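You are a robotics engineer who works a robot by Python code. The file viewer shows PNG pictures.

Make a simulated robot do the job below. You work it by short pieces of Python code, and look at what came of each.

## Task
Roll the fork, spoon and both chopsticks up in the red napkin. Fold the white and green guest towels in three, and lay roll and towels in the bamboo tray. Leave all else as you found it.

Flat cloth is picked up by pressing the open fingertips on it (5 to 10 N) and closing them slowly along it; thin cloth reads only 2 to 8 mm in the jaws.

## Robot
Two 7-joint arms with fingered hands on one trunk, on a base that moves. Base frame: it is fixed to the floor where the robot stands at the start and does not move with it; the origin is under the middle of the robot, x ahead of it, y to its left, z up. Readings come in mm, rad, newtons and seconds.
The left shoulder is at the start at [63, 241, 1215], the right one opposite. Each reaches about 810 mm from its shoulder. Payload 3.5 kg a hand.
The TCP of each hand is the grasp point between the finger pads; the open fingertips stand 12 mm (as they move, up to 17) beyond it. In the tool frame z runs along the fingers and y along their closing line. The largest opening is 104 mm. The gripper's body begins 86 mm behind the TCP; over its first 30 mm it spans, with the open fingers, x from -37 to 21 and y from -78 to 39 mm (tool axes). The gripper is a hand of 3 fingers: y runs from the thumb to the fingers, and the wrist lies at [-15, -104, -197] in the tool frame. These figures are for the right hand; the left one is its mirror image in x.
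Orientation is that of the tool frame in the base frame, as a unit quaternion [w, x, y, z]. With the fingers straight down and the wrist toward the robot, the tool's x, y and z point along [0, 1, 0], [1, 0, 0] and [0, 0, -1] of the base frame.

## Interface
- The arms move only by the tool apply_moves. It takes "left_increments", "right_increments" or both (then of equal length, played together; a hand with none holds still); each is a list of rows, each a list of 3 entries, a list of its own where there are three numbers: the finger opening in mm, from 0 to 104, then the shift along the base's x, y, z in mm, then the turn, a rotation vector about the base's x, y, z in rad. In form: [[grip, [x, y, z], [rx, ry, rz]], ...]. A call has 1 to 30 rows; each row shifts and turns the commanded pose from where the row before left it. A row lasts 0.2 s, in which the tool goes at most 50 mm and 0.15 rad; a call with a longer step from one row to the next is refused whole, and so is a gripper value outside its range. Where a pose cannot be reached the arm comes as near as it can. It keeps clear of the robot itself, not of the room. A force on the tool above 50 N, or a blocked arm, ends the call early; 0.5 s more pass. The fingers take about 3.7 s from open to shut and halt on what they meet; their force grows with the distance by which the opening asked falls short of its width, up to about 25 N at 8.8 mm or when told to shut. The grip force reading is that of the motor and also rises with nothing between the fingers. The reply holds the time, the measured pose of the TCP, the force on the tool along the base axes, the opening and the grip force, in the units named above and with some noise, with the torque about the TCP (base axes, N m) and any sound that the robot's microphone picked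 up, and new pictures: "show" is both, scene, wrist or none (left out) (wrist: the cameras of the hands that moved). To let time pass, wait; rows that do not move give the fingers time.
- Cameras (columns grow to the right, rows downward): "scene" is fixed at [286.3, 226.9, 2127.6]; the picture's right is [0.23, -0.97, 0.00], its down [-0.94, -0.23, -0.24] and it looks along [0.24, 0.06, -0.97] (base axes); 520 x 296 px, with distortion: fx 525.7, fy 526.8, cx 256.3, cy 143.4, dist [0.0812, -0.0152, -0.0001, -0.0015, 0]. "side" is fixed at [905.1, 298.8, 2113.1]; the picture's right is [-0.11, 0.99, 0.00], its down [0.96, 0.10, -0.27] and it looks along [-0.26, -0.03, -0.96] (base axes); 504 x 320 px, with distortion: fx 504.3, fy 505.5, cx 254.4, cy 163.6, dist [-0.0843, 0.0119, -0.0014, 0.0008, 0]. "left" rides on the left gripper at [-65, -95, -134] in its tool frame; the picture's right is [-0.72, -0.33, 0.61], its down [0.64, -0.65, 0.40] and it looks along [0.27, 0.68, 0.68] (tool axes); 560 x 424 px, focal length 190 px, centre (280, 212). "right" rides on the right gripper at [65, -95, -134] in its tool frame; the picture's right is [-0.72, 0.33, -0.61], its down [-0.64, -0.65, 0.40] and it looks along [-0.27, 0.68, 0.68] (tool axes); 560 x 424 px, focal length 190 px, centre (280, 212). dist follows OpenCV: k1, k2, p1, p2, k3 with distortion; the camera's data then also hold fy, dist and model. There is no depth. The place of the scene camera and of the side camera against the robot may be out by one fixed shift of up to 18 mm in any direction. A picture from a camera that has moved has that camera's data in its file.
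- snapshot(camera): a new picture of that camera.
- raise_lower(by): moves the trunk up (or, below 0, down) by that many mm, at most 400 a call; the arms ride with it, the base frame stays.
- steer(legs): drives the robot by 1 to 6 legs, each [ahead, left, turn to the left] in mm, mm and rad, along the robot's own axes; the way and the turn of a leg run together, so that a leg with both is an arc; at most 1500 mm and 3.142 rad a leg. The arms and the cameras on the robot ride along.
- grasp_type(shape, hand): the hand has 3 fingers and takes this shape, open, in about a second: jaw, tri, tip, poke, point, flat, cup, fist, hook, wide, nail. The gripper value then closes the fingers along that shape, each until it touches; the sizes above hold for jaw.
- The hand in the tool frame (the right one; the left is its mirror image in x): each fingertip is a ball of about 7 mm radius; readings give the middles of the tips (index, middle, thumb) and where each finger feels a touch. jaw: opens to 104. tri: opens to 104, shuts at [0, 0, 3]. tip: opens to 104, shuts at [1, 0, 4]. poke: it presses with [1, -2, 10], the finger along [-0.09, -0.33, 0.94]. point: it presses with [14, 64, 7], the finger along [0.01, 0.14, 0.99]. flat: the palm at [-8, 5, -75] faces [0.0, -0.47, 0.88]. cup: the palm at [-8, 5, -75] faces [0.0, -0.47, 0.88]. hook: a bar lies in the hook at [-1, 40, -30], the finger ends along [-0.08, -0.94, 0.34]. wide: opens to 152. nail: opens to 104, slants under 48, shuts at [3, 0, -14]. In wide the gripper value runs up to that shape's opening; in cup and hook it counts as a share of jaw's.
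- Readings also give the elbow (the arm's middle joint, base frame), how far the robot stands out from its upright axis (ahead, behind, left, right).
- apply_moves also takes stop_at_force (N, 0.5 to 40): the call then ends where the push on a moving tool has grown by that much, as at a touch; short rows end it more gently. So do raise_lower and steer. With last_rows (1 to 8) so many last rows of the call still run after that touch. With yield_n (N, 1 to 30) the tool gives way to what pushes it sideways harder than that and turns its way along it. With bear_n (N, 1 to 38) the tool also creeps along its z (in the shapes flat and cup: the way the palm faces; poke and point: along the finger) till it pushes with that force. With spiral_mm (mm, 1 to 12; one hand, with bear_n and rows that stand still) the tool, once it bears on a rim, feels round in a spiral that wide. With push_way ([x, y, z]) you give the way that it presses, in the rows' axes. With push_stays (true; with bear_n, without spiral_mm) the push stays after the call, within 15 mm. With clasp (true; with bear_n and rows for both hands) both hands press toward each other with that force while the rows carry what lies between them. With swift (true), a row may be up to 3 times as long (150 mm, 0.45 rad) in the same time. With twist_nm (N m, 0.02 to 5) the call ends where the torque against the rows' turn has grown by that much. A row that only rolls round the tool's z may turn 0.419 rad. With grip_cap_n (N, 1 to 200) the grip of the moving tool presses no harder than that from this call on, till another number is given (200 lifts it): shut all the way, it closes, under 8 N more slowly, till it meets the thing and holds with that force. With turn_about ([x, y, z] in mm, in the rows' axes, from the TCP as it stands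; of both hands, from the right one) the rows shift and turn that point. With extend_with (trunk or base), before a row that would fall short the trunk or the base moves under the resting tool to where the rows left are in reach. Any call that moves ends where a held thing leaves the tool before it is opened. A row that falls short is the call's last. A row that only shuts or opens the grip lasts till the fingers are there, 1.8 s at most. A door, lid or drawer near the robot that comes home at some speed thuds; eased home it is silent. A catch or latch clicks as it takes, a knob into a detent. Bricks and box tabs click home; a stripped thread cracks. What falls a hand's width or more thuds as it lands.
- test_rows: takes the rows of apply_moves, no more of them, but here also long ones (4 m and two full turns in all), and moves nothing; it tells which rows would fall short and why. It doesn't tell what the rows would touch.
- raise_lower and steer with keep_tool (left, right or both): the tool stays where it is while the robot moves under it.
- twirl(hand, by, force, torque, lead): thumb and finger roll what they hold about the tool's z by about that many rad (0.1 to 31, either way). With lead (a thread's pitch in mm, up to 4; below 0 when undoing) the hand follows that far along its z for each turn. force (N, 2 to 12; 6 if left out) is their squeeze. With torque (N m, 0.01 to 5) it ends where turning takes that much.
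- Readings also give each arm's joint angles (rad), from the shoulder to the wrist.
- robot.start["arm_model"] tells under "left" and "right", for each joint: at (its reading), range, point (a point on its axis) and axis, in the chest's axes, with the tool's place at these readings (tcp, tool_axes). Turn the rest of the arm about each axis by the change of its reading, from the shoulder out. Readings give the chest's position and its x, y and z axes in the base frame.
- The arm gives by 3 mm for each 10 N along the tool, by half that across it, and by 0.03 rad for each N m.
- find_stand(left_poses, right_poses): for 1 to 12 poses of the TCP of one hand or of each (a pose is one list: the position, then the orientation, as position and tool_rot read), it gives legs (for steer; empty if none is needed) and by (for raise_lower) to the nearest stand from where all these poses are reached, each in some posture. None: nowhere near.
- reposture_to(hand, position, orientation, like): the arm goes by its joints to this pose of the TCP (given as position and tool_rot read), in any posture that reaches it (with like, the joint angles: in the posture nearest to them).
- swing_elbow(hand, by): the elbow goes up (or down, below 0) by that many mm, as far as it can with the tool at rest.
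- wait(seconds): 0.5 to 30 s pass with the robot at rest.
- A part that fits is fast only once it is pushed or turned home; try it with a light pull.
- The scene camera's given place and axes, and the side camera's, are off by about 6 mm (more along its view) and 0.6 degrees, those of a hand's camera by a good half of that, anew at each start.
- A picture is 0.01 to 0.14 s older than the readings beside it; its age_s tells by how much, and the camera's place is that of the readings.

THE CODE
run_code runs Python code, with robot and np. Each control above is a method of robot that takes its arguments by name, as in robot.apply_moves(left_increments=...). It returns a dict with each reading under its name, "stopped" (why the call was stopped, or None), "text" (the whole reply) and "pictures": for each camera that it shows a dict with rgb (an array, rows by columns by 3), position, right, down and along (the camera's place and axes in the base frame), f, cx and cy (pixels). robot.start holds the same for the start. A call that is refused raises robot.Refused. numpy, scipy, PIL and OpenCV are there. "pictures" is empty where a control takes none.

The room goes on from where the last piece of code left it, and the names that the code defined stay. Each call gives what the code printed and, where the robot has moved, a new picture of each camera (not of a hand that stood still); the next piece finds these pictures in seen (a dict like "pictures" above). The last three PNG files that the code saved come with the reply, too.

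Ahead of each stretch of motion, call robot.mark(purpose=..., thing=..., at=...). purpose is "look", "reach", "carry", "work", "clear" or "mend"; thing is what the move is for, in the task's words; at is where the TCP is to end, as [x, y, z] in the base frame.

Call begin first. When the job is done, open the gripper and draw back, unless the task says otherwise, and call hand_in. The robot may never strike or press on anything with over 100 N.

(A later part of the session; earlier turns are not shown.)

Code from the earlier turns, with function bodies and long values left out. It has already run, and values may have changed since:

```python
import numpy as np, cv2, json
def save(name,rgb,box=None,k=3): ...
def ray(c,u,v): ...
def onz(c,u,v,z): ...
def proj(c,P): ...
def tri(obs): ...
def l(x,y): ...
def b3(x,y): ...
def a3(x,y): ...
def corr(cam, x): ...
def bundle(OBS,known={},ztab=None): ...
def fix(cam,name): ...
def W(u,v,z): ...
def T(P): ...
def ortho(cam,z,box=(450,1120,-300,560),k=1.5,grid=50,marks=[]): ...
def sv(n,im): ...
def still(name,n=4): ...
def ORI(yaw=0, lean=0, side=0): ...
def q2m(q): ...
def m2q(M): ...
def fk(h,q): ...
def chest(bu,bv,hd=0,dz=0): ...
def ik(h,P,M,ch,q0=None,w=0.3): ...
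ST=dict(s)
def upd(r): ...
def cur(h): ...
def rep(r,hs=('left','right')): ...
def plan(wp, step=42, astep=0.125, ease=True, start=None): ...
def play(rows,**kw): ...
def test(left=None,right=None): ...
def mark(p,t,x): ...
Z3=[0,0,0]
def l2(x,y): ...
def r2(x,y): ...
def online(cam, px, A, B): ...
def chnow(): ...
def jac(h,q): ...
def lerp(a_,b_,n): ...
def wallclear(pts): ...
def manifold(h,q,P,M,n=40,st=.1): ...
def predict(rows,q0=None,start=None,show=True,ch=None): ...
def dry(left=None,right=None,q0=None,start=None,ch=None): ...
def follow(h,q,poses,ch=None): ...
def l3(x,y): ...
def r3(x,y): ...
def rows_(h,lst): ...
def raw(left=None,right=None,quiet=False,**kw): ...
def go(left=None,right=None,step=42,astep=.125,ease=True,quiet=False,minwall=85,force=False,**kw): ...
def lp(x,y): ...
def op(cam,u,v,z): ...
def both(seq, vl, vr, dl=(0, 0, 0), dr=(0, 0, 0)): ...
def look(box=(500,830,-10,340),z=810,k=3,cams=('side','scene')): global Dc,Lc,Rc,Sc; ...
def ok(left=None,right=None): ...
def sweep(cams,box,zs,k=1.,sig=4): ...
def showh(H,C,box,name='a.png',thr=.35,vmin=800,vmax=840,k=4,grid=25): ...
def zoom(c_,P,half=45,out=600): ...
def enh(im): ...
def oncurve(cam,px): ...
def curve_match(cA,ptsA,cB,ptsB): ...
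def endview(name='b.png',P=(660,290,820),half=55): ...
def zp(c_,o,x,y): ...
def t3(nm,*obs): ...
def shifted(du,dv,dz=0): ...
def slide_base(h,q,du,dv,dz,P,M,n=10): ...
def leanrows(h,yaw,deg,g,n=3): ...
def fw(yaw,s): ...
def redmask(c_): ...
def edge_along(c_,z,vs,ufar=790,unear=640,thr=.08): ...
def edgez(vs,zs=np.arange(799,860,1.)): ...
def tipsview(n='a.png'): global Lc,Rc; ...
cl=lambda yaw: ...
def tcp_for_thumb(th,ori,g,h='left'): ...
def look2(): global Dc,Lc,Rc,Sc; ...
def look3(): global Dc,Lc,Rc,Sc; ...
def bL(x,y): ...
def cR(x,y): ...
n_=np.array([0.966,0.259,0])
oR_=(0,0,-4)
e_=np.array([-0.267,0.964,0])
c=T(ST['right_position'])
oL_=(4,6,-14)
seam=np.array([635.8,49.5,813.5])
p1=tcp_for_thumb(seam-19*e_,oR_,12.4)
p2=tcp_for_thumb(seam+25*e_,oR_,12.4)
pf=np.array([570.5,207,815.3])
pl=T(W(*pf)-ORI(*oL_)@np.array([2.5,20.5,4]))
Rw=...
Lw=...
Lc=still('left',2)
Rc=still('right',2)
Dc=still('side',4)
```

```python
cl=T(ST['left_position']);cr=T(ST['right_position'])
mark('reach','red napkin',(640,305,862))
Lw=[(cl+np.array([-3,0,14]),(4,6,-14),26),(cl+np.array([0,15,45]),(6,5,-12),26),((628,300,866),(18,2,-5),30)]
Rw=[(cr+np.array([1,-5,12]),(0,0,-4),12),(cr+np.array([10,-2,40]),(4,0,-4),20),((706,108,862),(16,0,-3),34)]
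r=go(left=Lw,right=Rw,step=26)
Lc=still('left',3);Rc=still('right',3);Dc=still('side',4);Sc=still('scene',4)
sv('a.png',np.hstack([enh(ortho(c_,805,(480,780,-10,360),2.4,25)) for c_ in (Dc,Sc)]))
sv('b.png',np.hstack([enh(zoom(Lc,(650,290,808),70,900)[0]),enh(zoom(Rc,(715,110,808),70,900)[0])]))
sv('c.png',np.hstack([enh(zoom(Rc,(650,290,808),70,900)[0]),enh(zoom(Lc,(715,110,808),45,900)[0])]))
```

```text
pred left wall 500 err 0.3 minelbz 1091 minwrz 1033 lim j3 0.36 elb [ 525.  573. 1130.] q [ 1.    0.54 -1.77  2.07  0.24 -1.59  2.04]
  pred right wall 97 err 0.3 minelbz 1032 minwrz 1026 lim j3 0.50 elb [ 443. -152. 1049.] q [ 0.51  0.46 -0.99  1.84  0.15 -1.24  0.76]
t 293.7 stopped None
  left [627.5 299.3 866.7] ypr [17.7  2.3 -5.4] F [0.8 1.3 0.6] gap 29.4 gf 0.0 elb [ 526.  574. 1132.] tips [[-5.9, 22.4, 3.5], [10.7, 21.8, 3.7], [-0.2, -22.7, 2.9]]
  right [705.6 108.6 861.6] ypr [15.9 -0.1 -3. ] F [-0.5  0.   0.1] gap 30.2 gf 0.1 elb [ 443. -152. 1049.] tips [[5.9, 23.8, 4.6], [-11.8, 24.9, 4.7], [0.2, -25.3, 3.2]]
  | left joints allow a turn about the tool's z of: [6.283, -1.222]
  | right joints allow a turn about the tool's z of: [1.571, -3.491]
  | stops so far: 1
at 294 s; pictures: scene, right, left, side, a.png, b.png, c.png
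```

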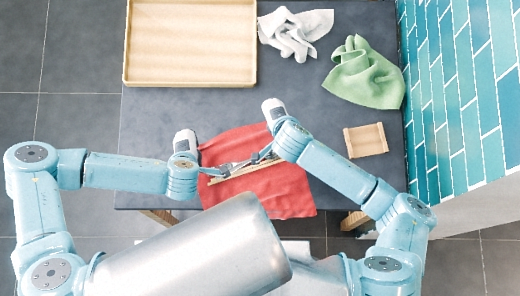

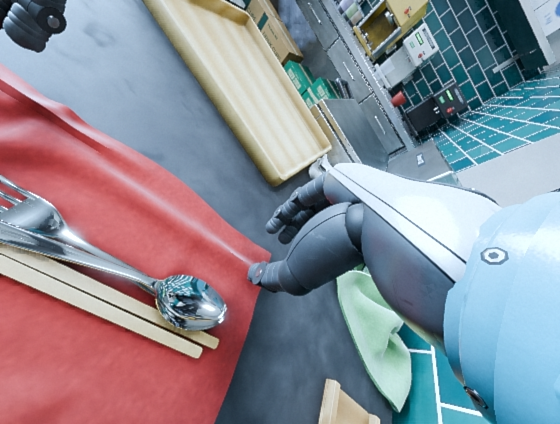

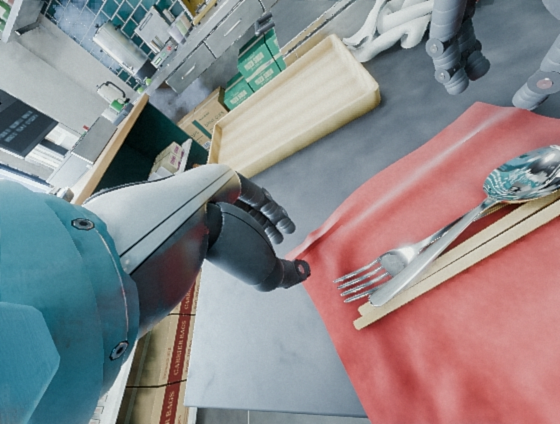

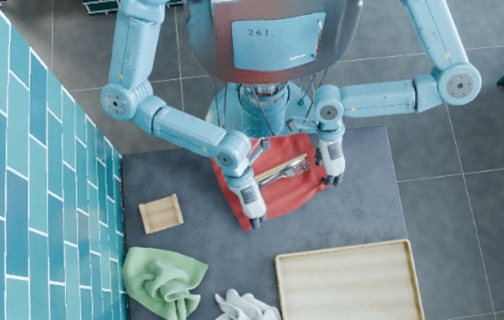

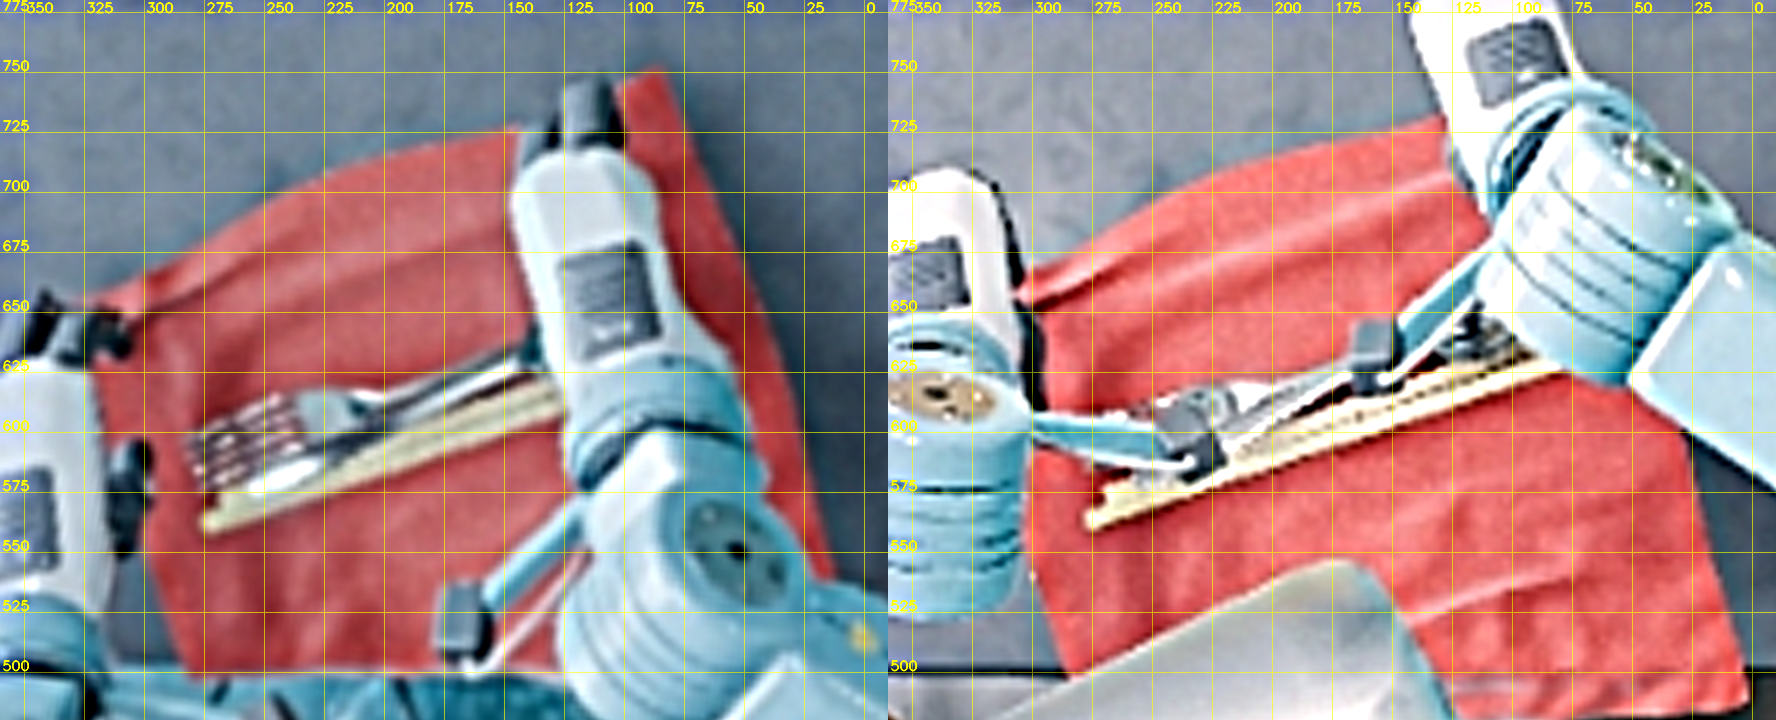

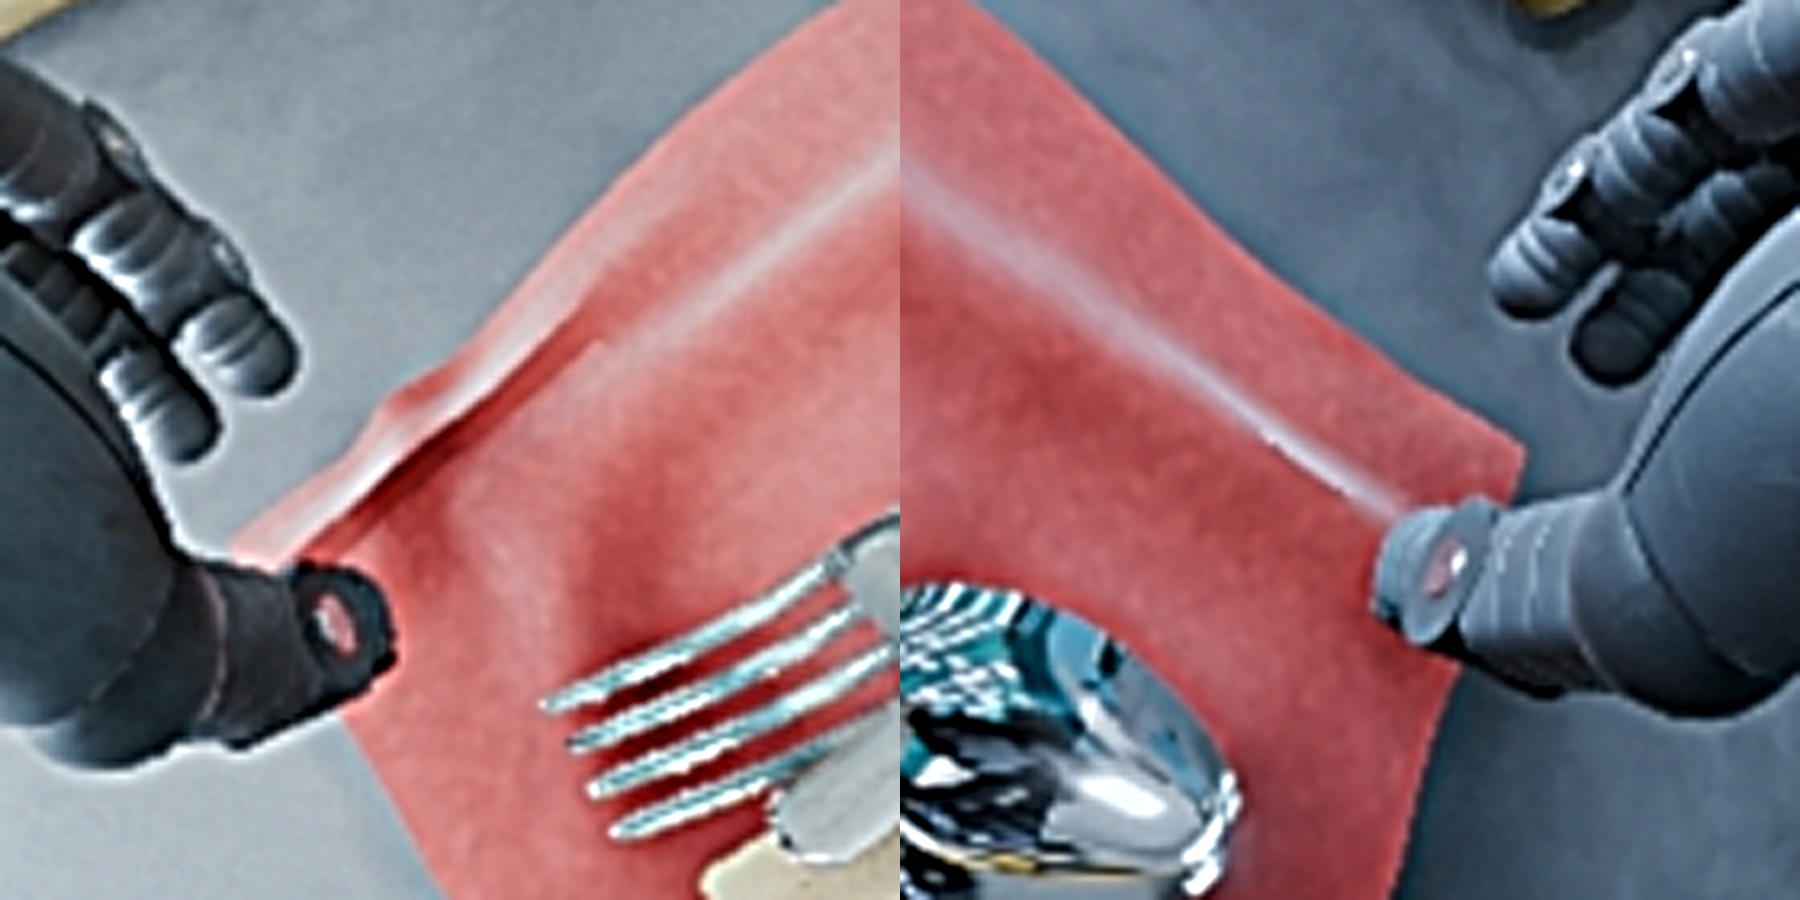

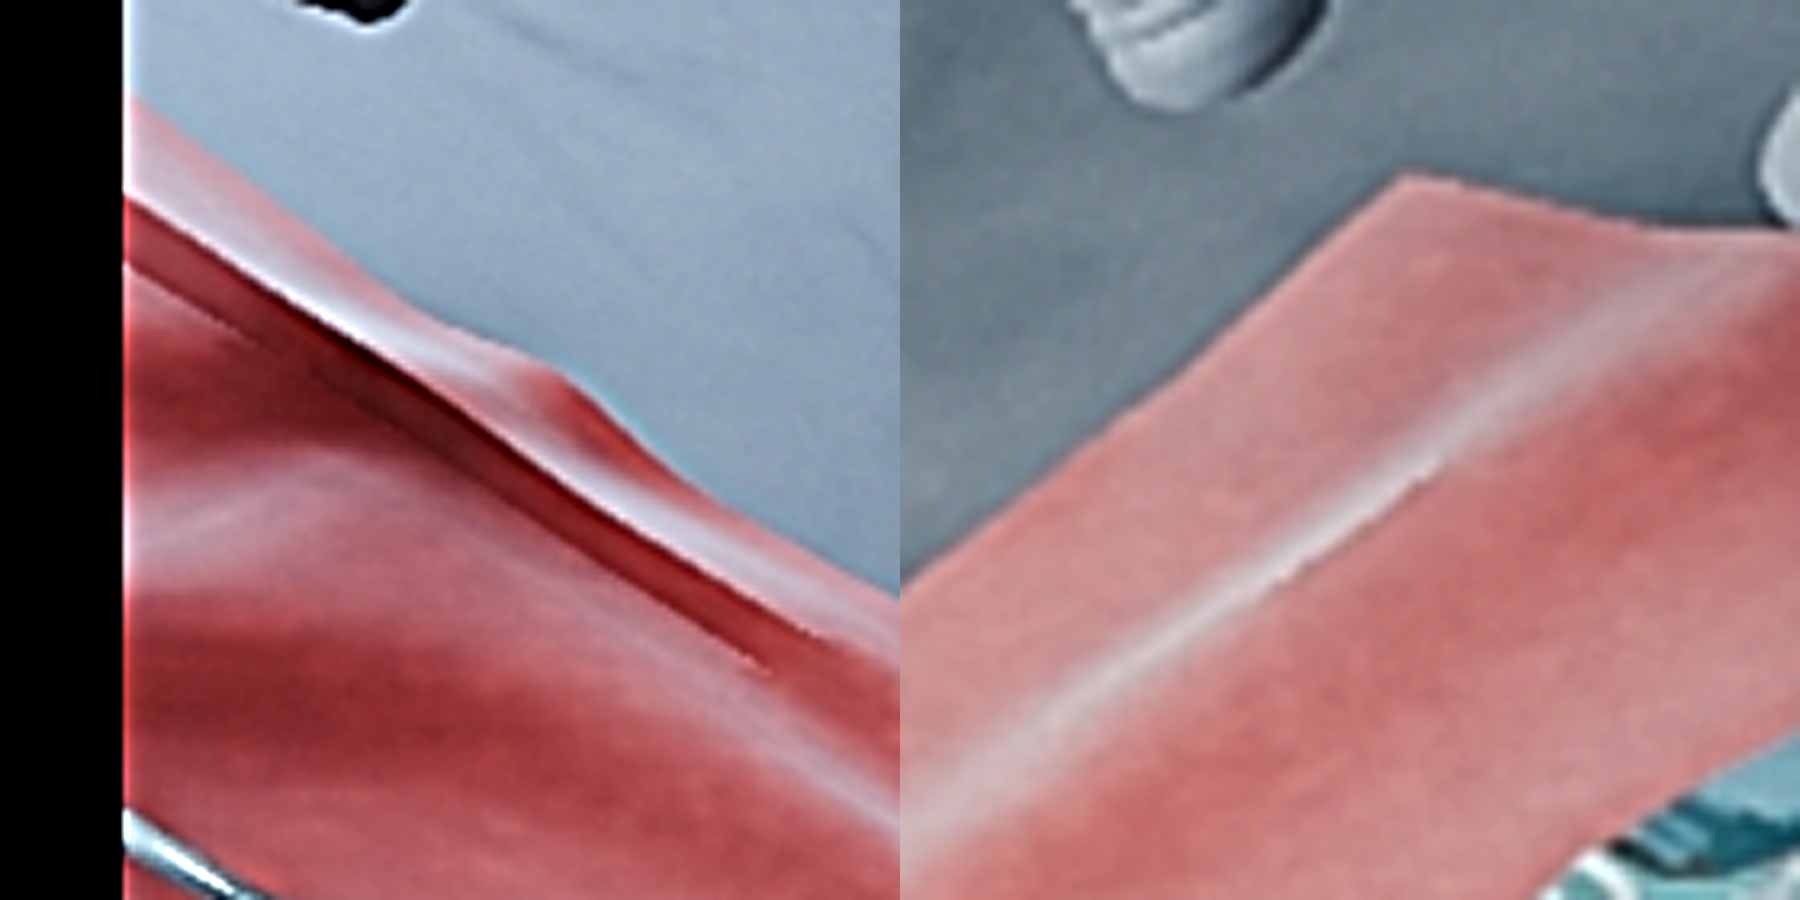

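```python
bl=(600,700,230,360);br=(670,770,50,180)
sv('a.png',np.vstack([np.hstack([enh(ortho(c_,806,bl,6,10)) for c_ in (Lc,Rc)]),np.hstack([enh(ortho(c_,806,br,6,10)) for c_ in (Lc,Rc)])]))
box=(600,770,50,350)
H,C=sweep([Lc,Rc],box,np.arange(798,825,1.),1.5,4)
showh(H,C,box,'b.png',.3,798,818,4.5,25)
```

```text
at 294 s; pictures: a.png, b.png
```

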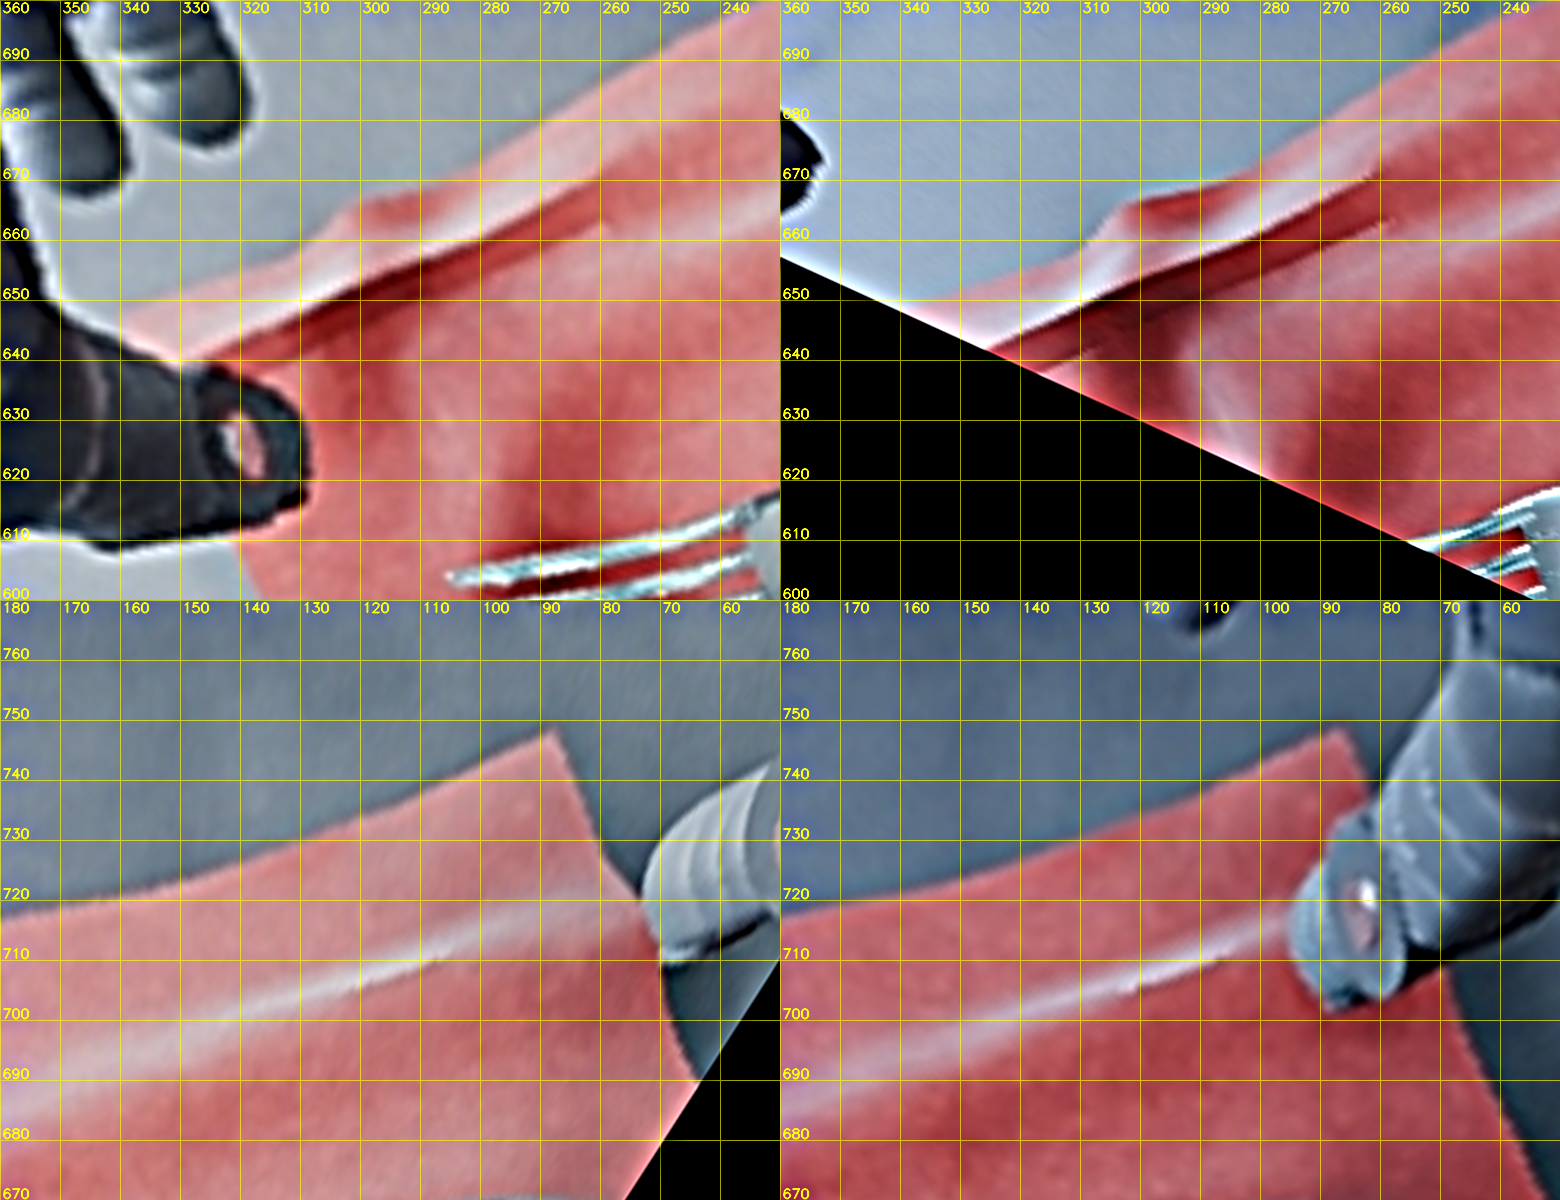

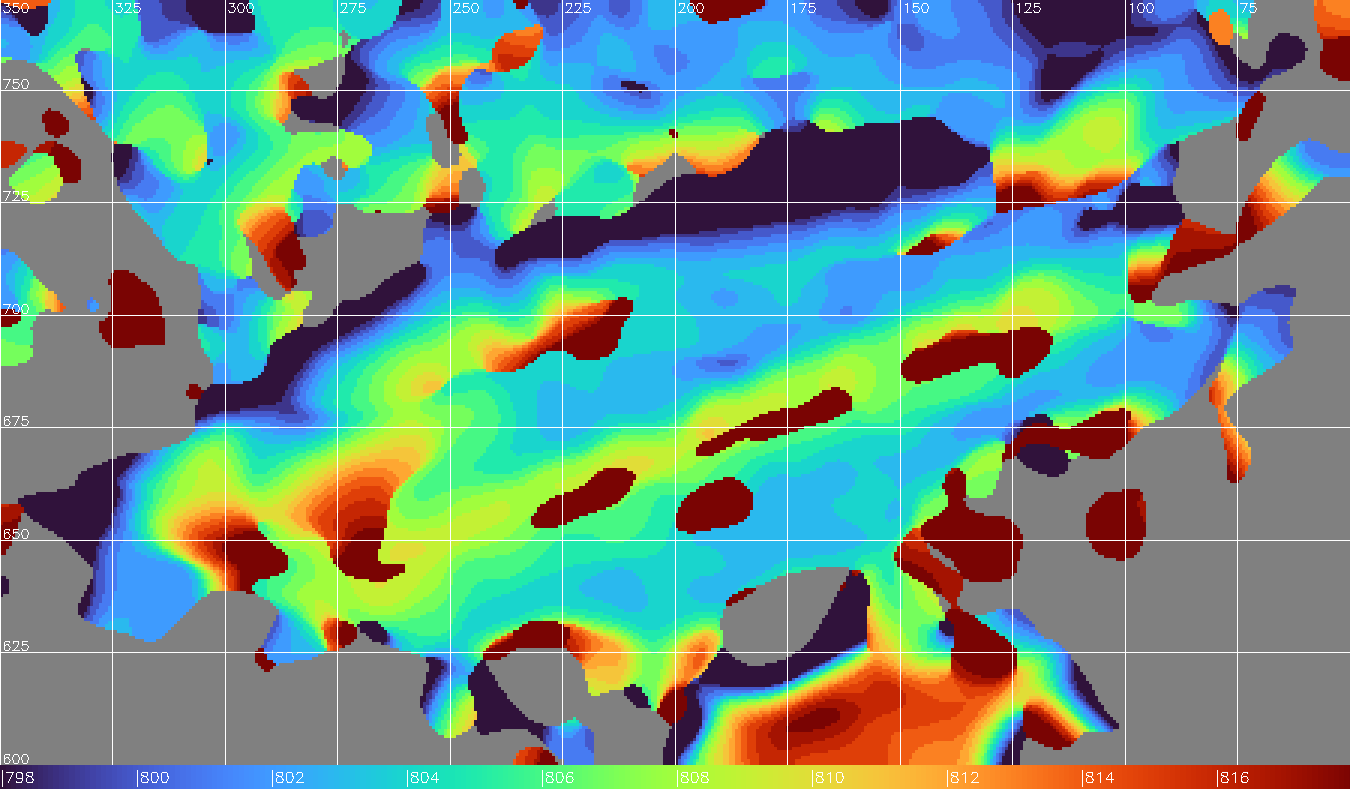

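```python
oL_=(20,0,0);oR_=(18,0,0)
nL=np.array([np.cos(np.radians(20)),np.sin(np.radians(20)),0]);nR=np.array([np.cos(np.radians(18)),np.sin(np.radians(18)),0])
pL=np.array([642,317.5,816.5])+4*nL;pR=np.array([711.5,95,816.5])+8*nR
mark('reach','red napkin',pL)
r=go(left=[(pL+np.array([0,0,16]),oL_,22)],right=[(pR+np.array([0,0,16]),oR_,28)],step=20,ease=False,quiet=True)
r=go(left=[(pL,oL_,22)],right=[(pR,oR_,28)],stop_at_force=5)
tipsview('a.png')
```

```text
pred left wall 535 err 0.1 minelbz 1116 minwrz 1014 lim j5 0.45 elb [ 522.  558. 1116.] q [ 0.96  0.49 -1.81  1.86  0.2  -1.53  2.03]
  pred right wall 95 err 0.2 minelbz 1049 minwrz 1014 lim j3 0.82 elb [ 438. -155. 1049.] q [ 0.49  0.47 -0.98  1.66  0.21 -1.01  0.71]
t 295.9 stopped None
  left [645.4 318.4 816.3] ypr [19.8  0.2 -0.1] F [-0.7  0.3 -0.2] gap 21.9 gf 0.0 elb [ 524.  556. 1118.] tips [[-6.2, 17.4, 3.5], [9.9, 17.5, 3.8], [-0.1, -18.8, 3.7]]
  right [718.7  97.8 816.1] ypr [18.   0.1  0.2] F [-0.4  0.4  1.1] gap 26.2 gf 0.0 elb [ 438. -155. 1048.] tips [[6.1, 21.3, 4.1], [-10.9, 20.6, 4.0], [-0.2, -22.1, 3.3]]
  | left joints allow a turn about the tool's z of: [6.283, -1.571]
  | right joints allow a turn about the tool's z of: [1.571, -2.094]
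  | stops so far: 1
at 296 s; pictures: scene, right, left, side, a.png
```

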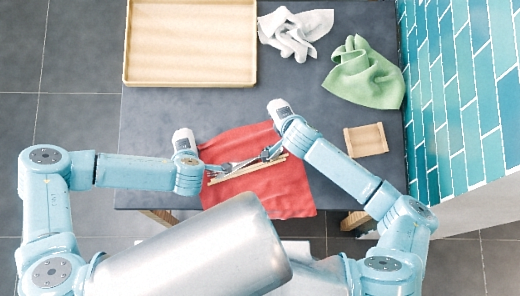

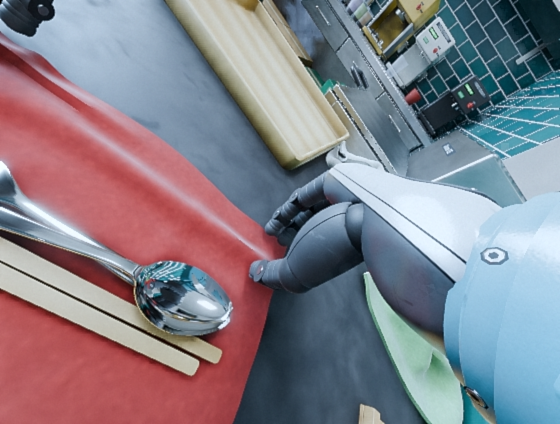

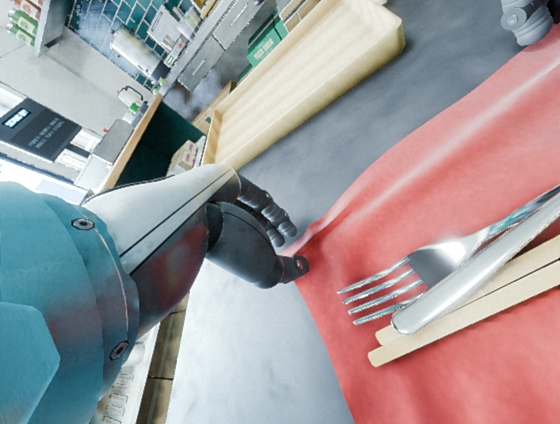

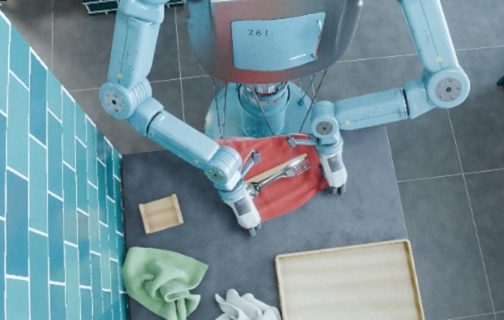

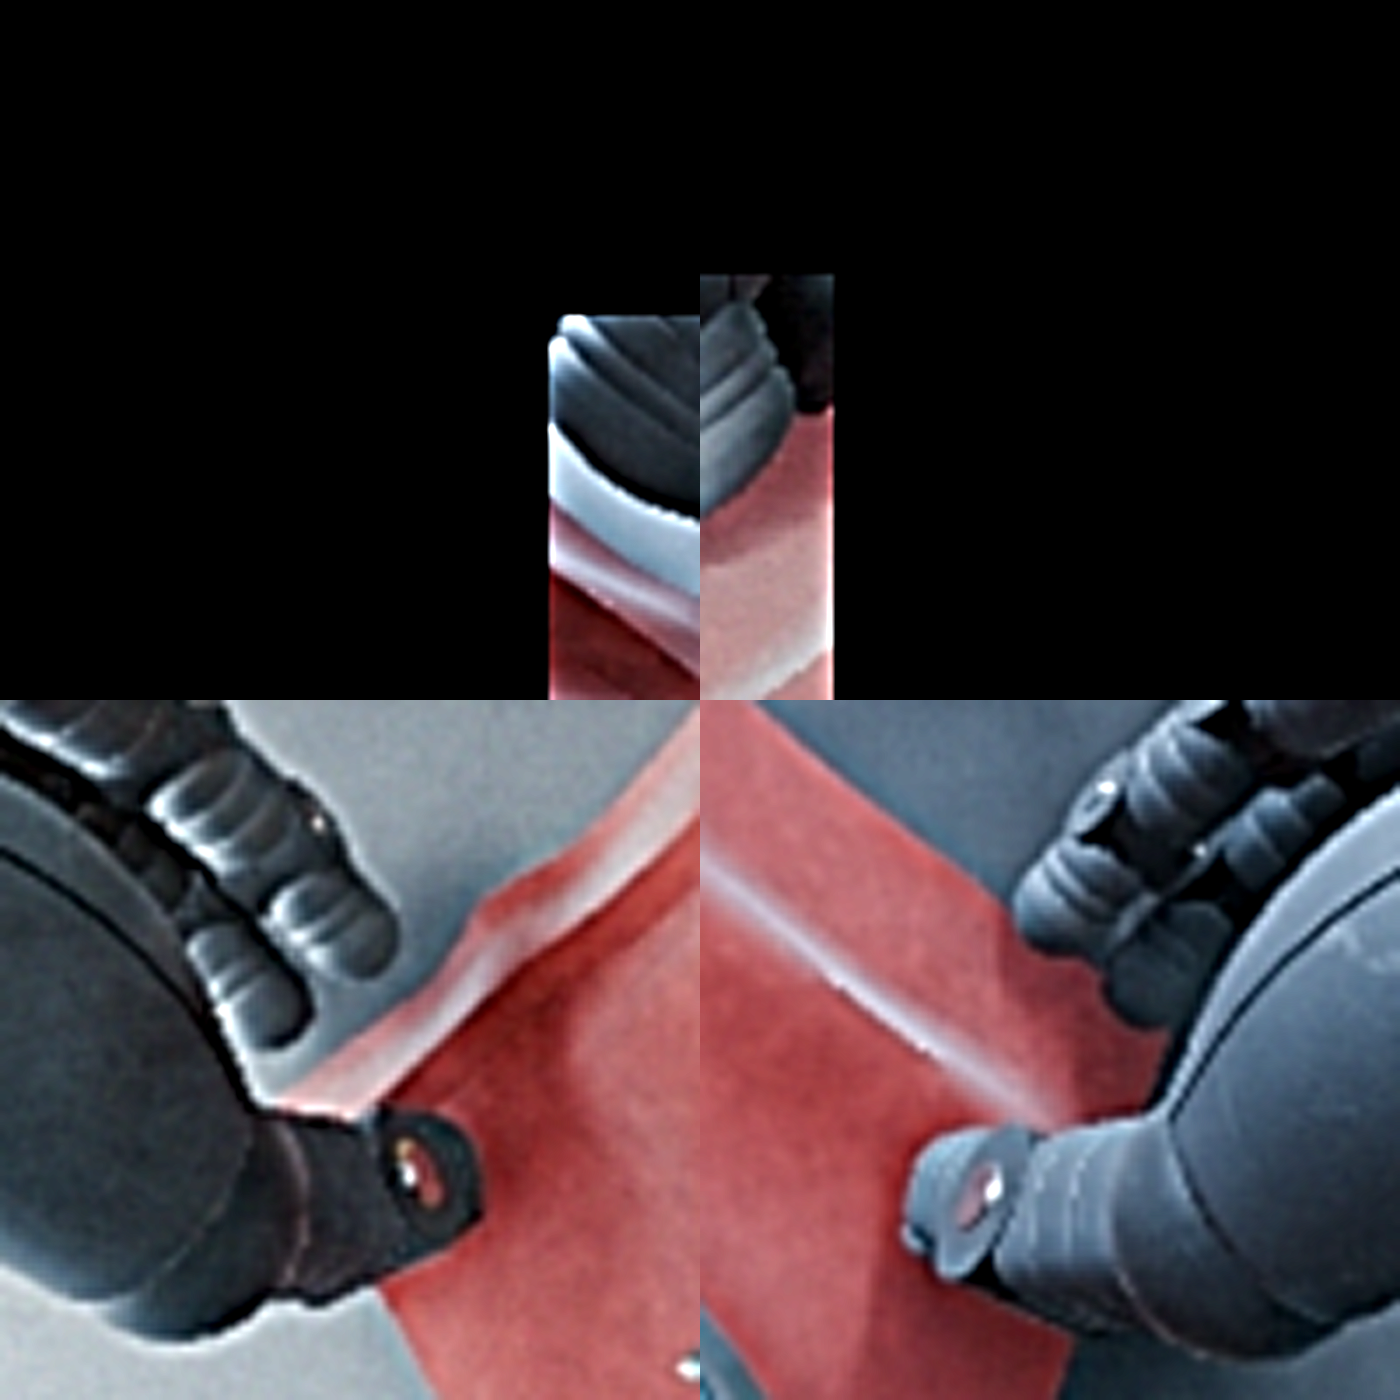

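```python
gl=[22]*4+[22,19,15,11,7,3,0,0,0]
gr=[28]*4+[24,20,16,12,8,4,0,0,0]
r=raw(left=[(g,Z3) for g in gl],right=[(g,Z3) for g in gr],bear_n=7,grip_cap_n=200)
Lc=still('left',2);Rc=still('right',2)
sv('a.png',np.hstack([enh(zoom(Lc,T(ST['left_position']),55,900)[0]),enh(zoom(Rc,T(ST['right_position']),55,900)[0])]))
```

```text
t 300.8 stopped None
  left [647.  316.5 811.5] ypr [19.7 -0.1 -0.4] F [ 0.7 -1.8  6.7] gap 4.9 gf 25.1 elb [ 523.  555. 1115.] tips [[-1.6, 8.7, 3.5], [11.5, 6.1, 1.6], [2.1, -4.4, 0.7]]
  right [719.2  98.  809.1] ypr [18.  -0.2 -0.3] F [-0.  -0.5  6.1] gap 4.4 gf 24.8 elb [ 437. -152. 1046.] tips [[6.5, -1.2, 0.0], [-11.5, 5.9, 1.0], [-2.2, 7.1, -4.2]]
  | left_mean force: [-0.29, 0.61, 6.23]
  | left_touch: [[-4.5, 9.3, 11.1], -, -]
  | right_mean force: [-0.16, -0.3, 5.73]
  | left joints allow a turn about the tool's z of: [6.283, -1.571]
  | right joints allow a turn about the tool's z of: [1.571, -1.92]
  | stops so far: 1
at 301 s; pictures: scene, right, left, side, a.png
```

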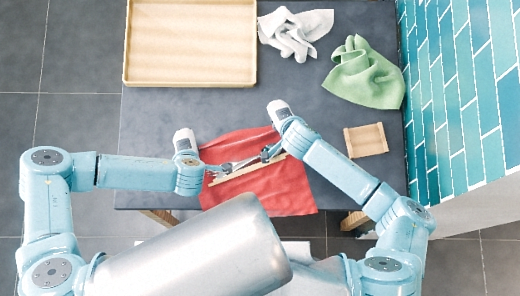

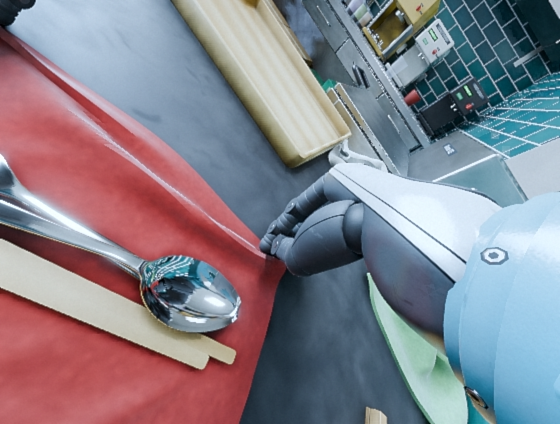

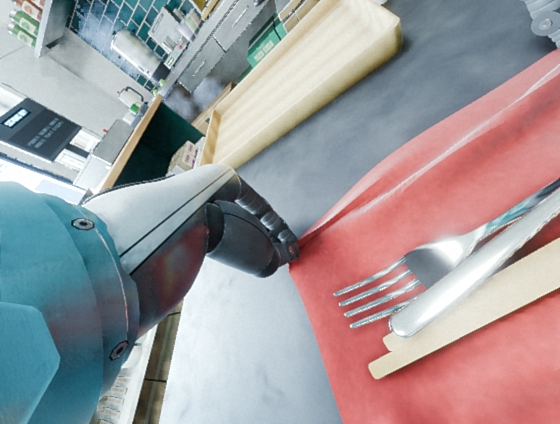

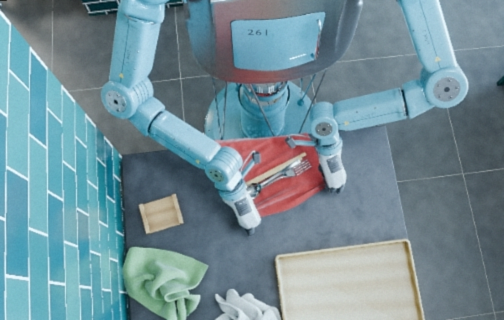

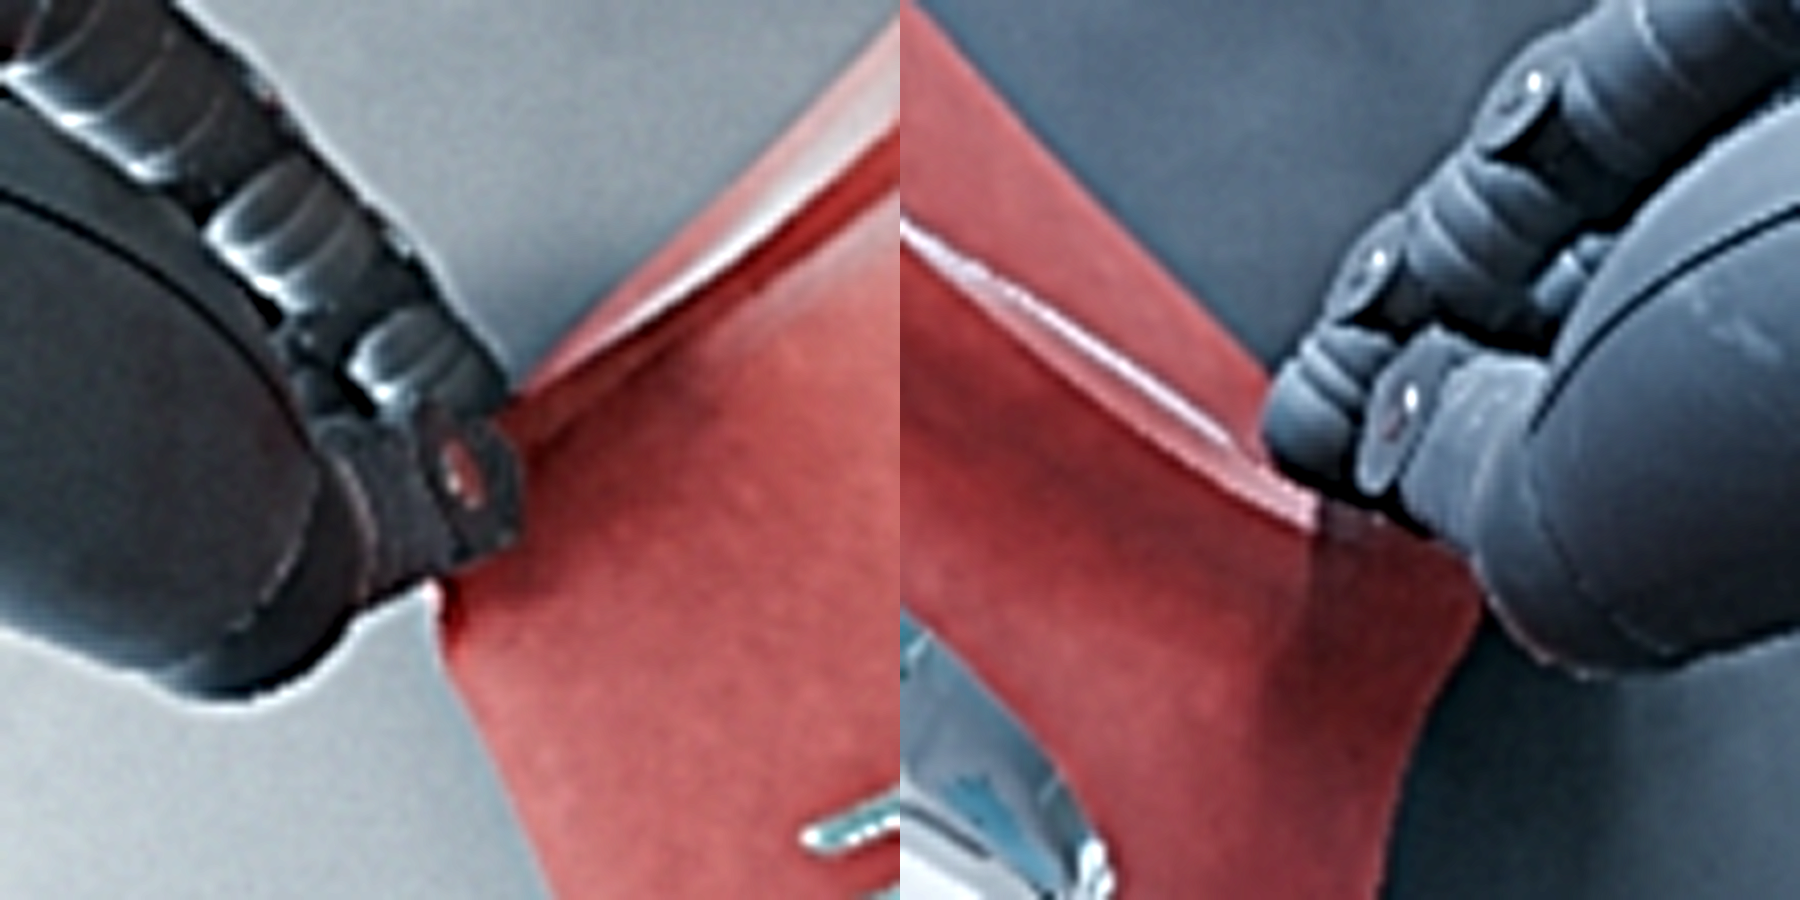

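```python
r=raw(left=[(0,(0,0,4))]*4,right=[(0,(0,0,5))]*4,grip_cap_n=14)
Lc=still('left',2);Rc=still('right',2)
sv('a.png',np.hstack([enh(zoom(Lc,T(ST['left_position']),65,900)[0]),enh(zoom(Rc,T(ST['right_position']),65,900)[0])]))
```

```text
t 302.1 stopped stopped in row 4 (right hand): the held thing left the tool; the commanded pose is now the measured one
  left [646.  318.1 820.4] ypr [19.9  0.2 -0.1] F [ 0.4  0.2 -1. ] gap 3.0 gf 14.3 elb [ 524.  559. 1118.] tips [[-4.5, 9.0, 3.1], [11.5, 6.1, 1.6], [0.3, -2.8, 0.9]]
  right [719.3  97.4 821.3] ypr [18.  -0.  -0.3] F [-0.4 -0.  -0.2] gap 0.0 gf 6.1 elb [ 438. -155. 1049.] tips [[5.7, 2.0, 4.0], [-12.7, 5.7, 3.6], [-1.4, 5.6, -0.3]]
  | left joints allow a turn about the tool's z of: [6.283, -1.396]
  | right joints allow a turn about the tool's z of: [1.571, -2.094]
  | stops so far: 1
  | stopped in row 4 (right hand): the held thing left the tool; the commanded pose is now the measured one
at 303 s; pictures: scene, right, left, side, a.png
```

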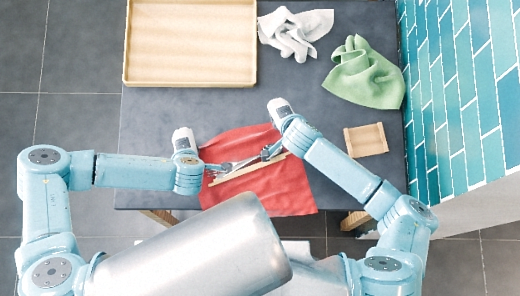

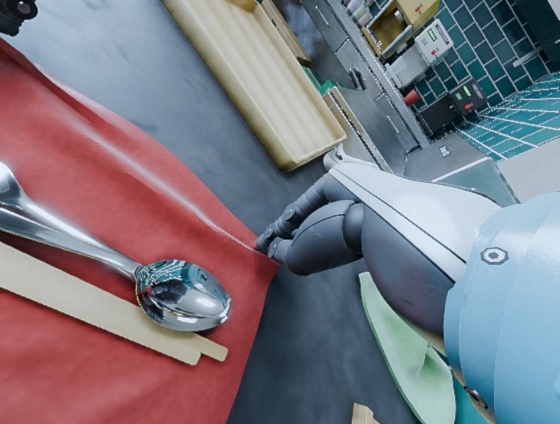

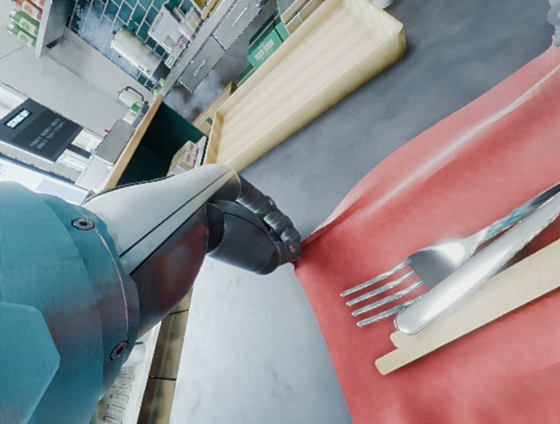

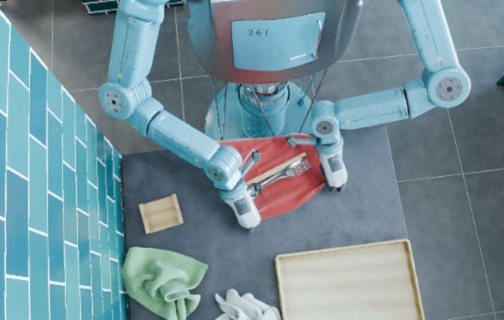

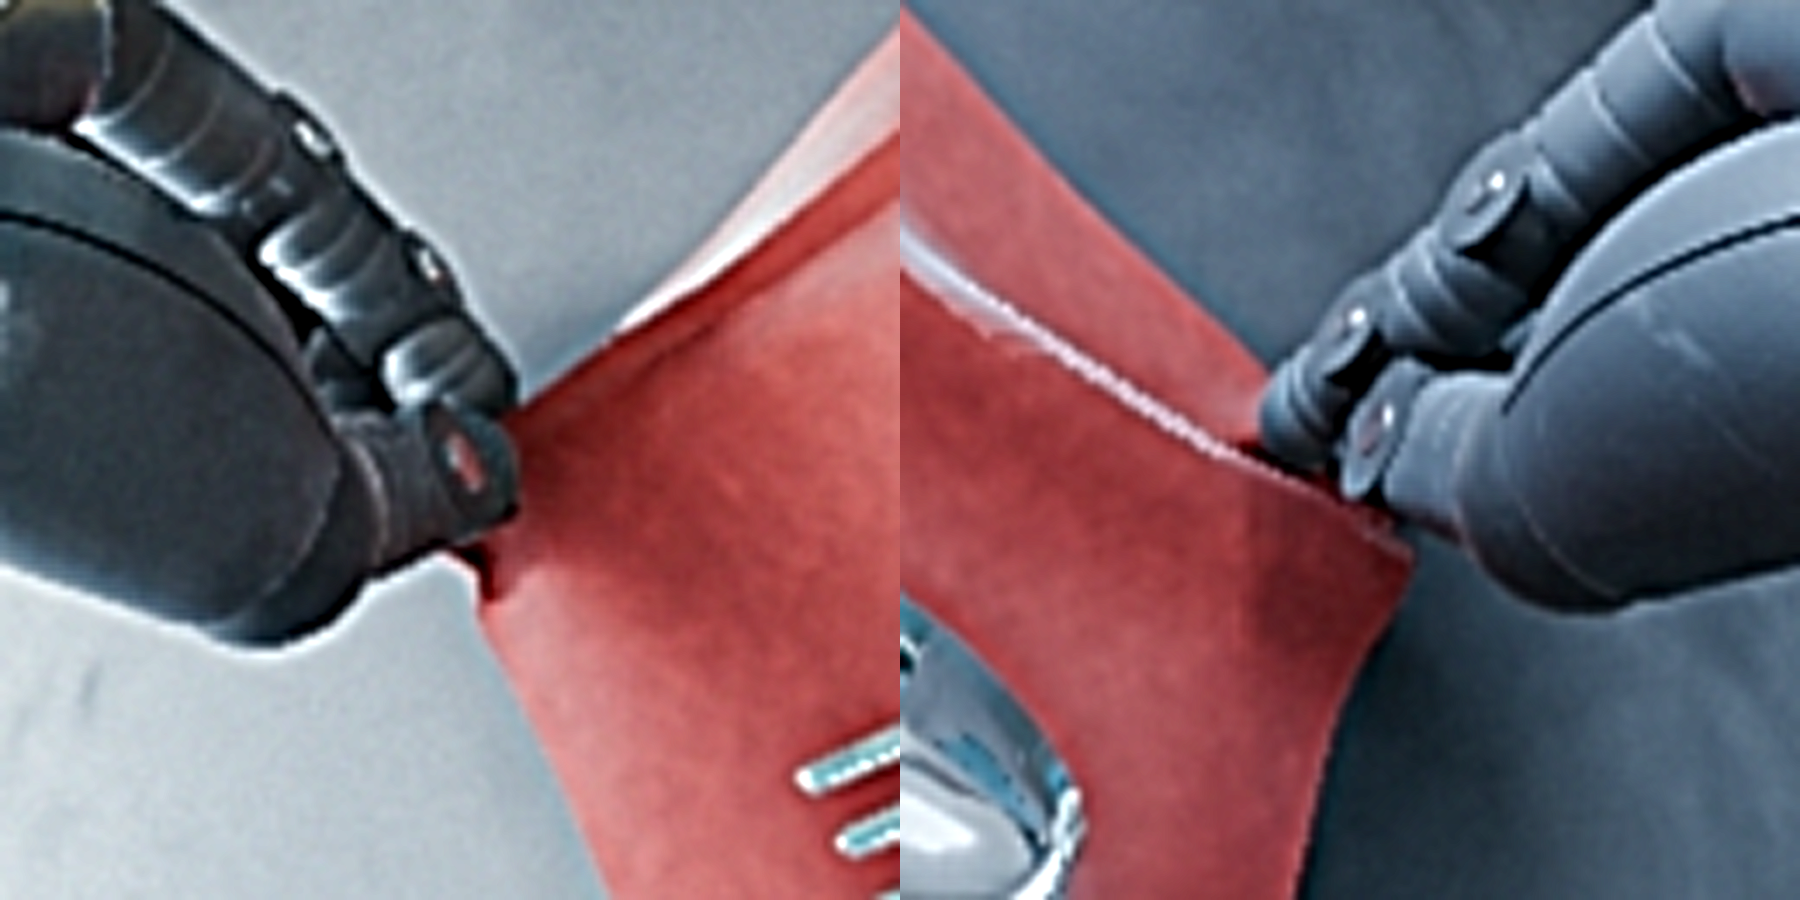

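```python
mark('mend','red napkin',(706,98,817))
r=go(right=[((718,97.5,833),oR_,4),((709,99,840),oR_,18)],step=8,quiet=True)
Lc=still('left',3);Rc=still('right',3)
iL2,oL2=zoom(Lc,(705,125,808),45,900);iR2,oR2=zoom(Rc,(705,110,808),60,900)
sv('a.png',np.hstack([enh(iL2),enh(iR2)]))
br=(670,770,50,180)
sv('b.png',np.vstack([np.hstack([enh(ortho(c_,z,br,6,10)) for c_ in (Lc,Rc)]) for z in (803,814)]))
```

```text
at 305 s; pictures: scene, right, side, a.png, b.png
```

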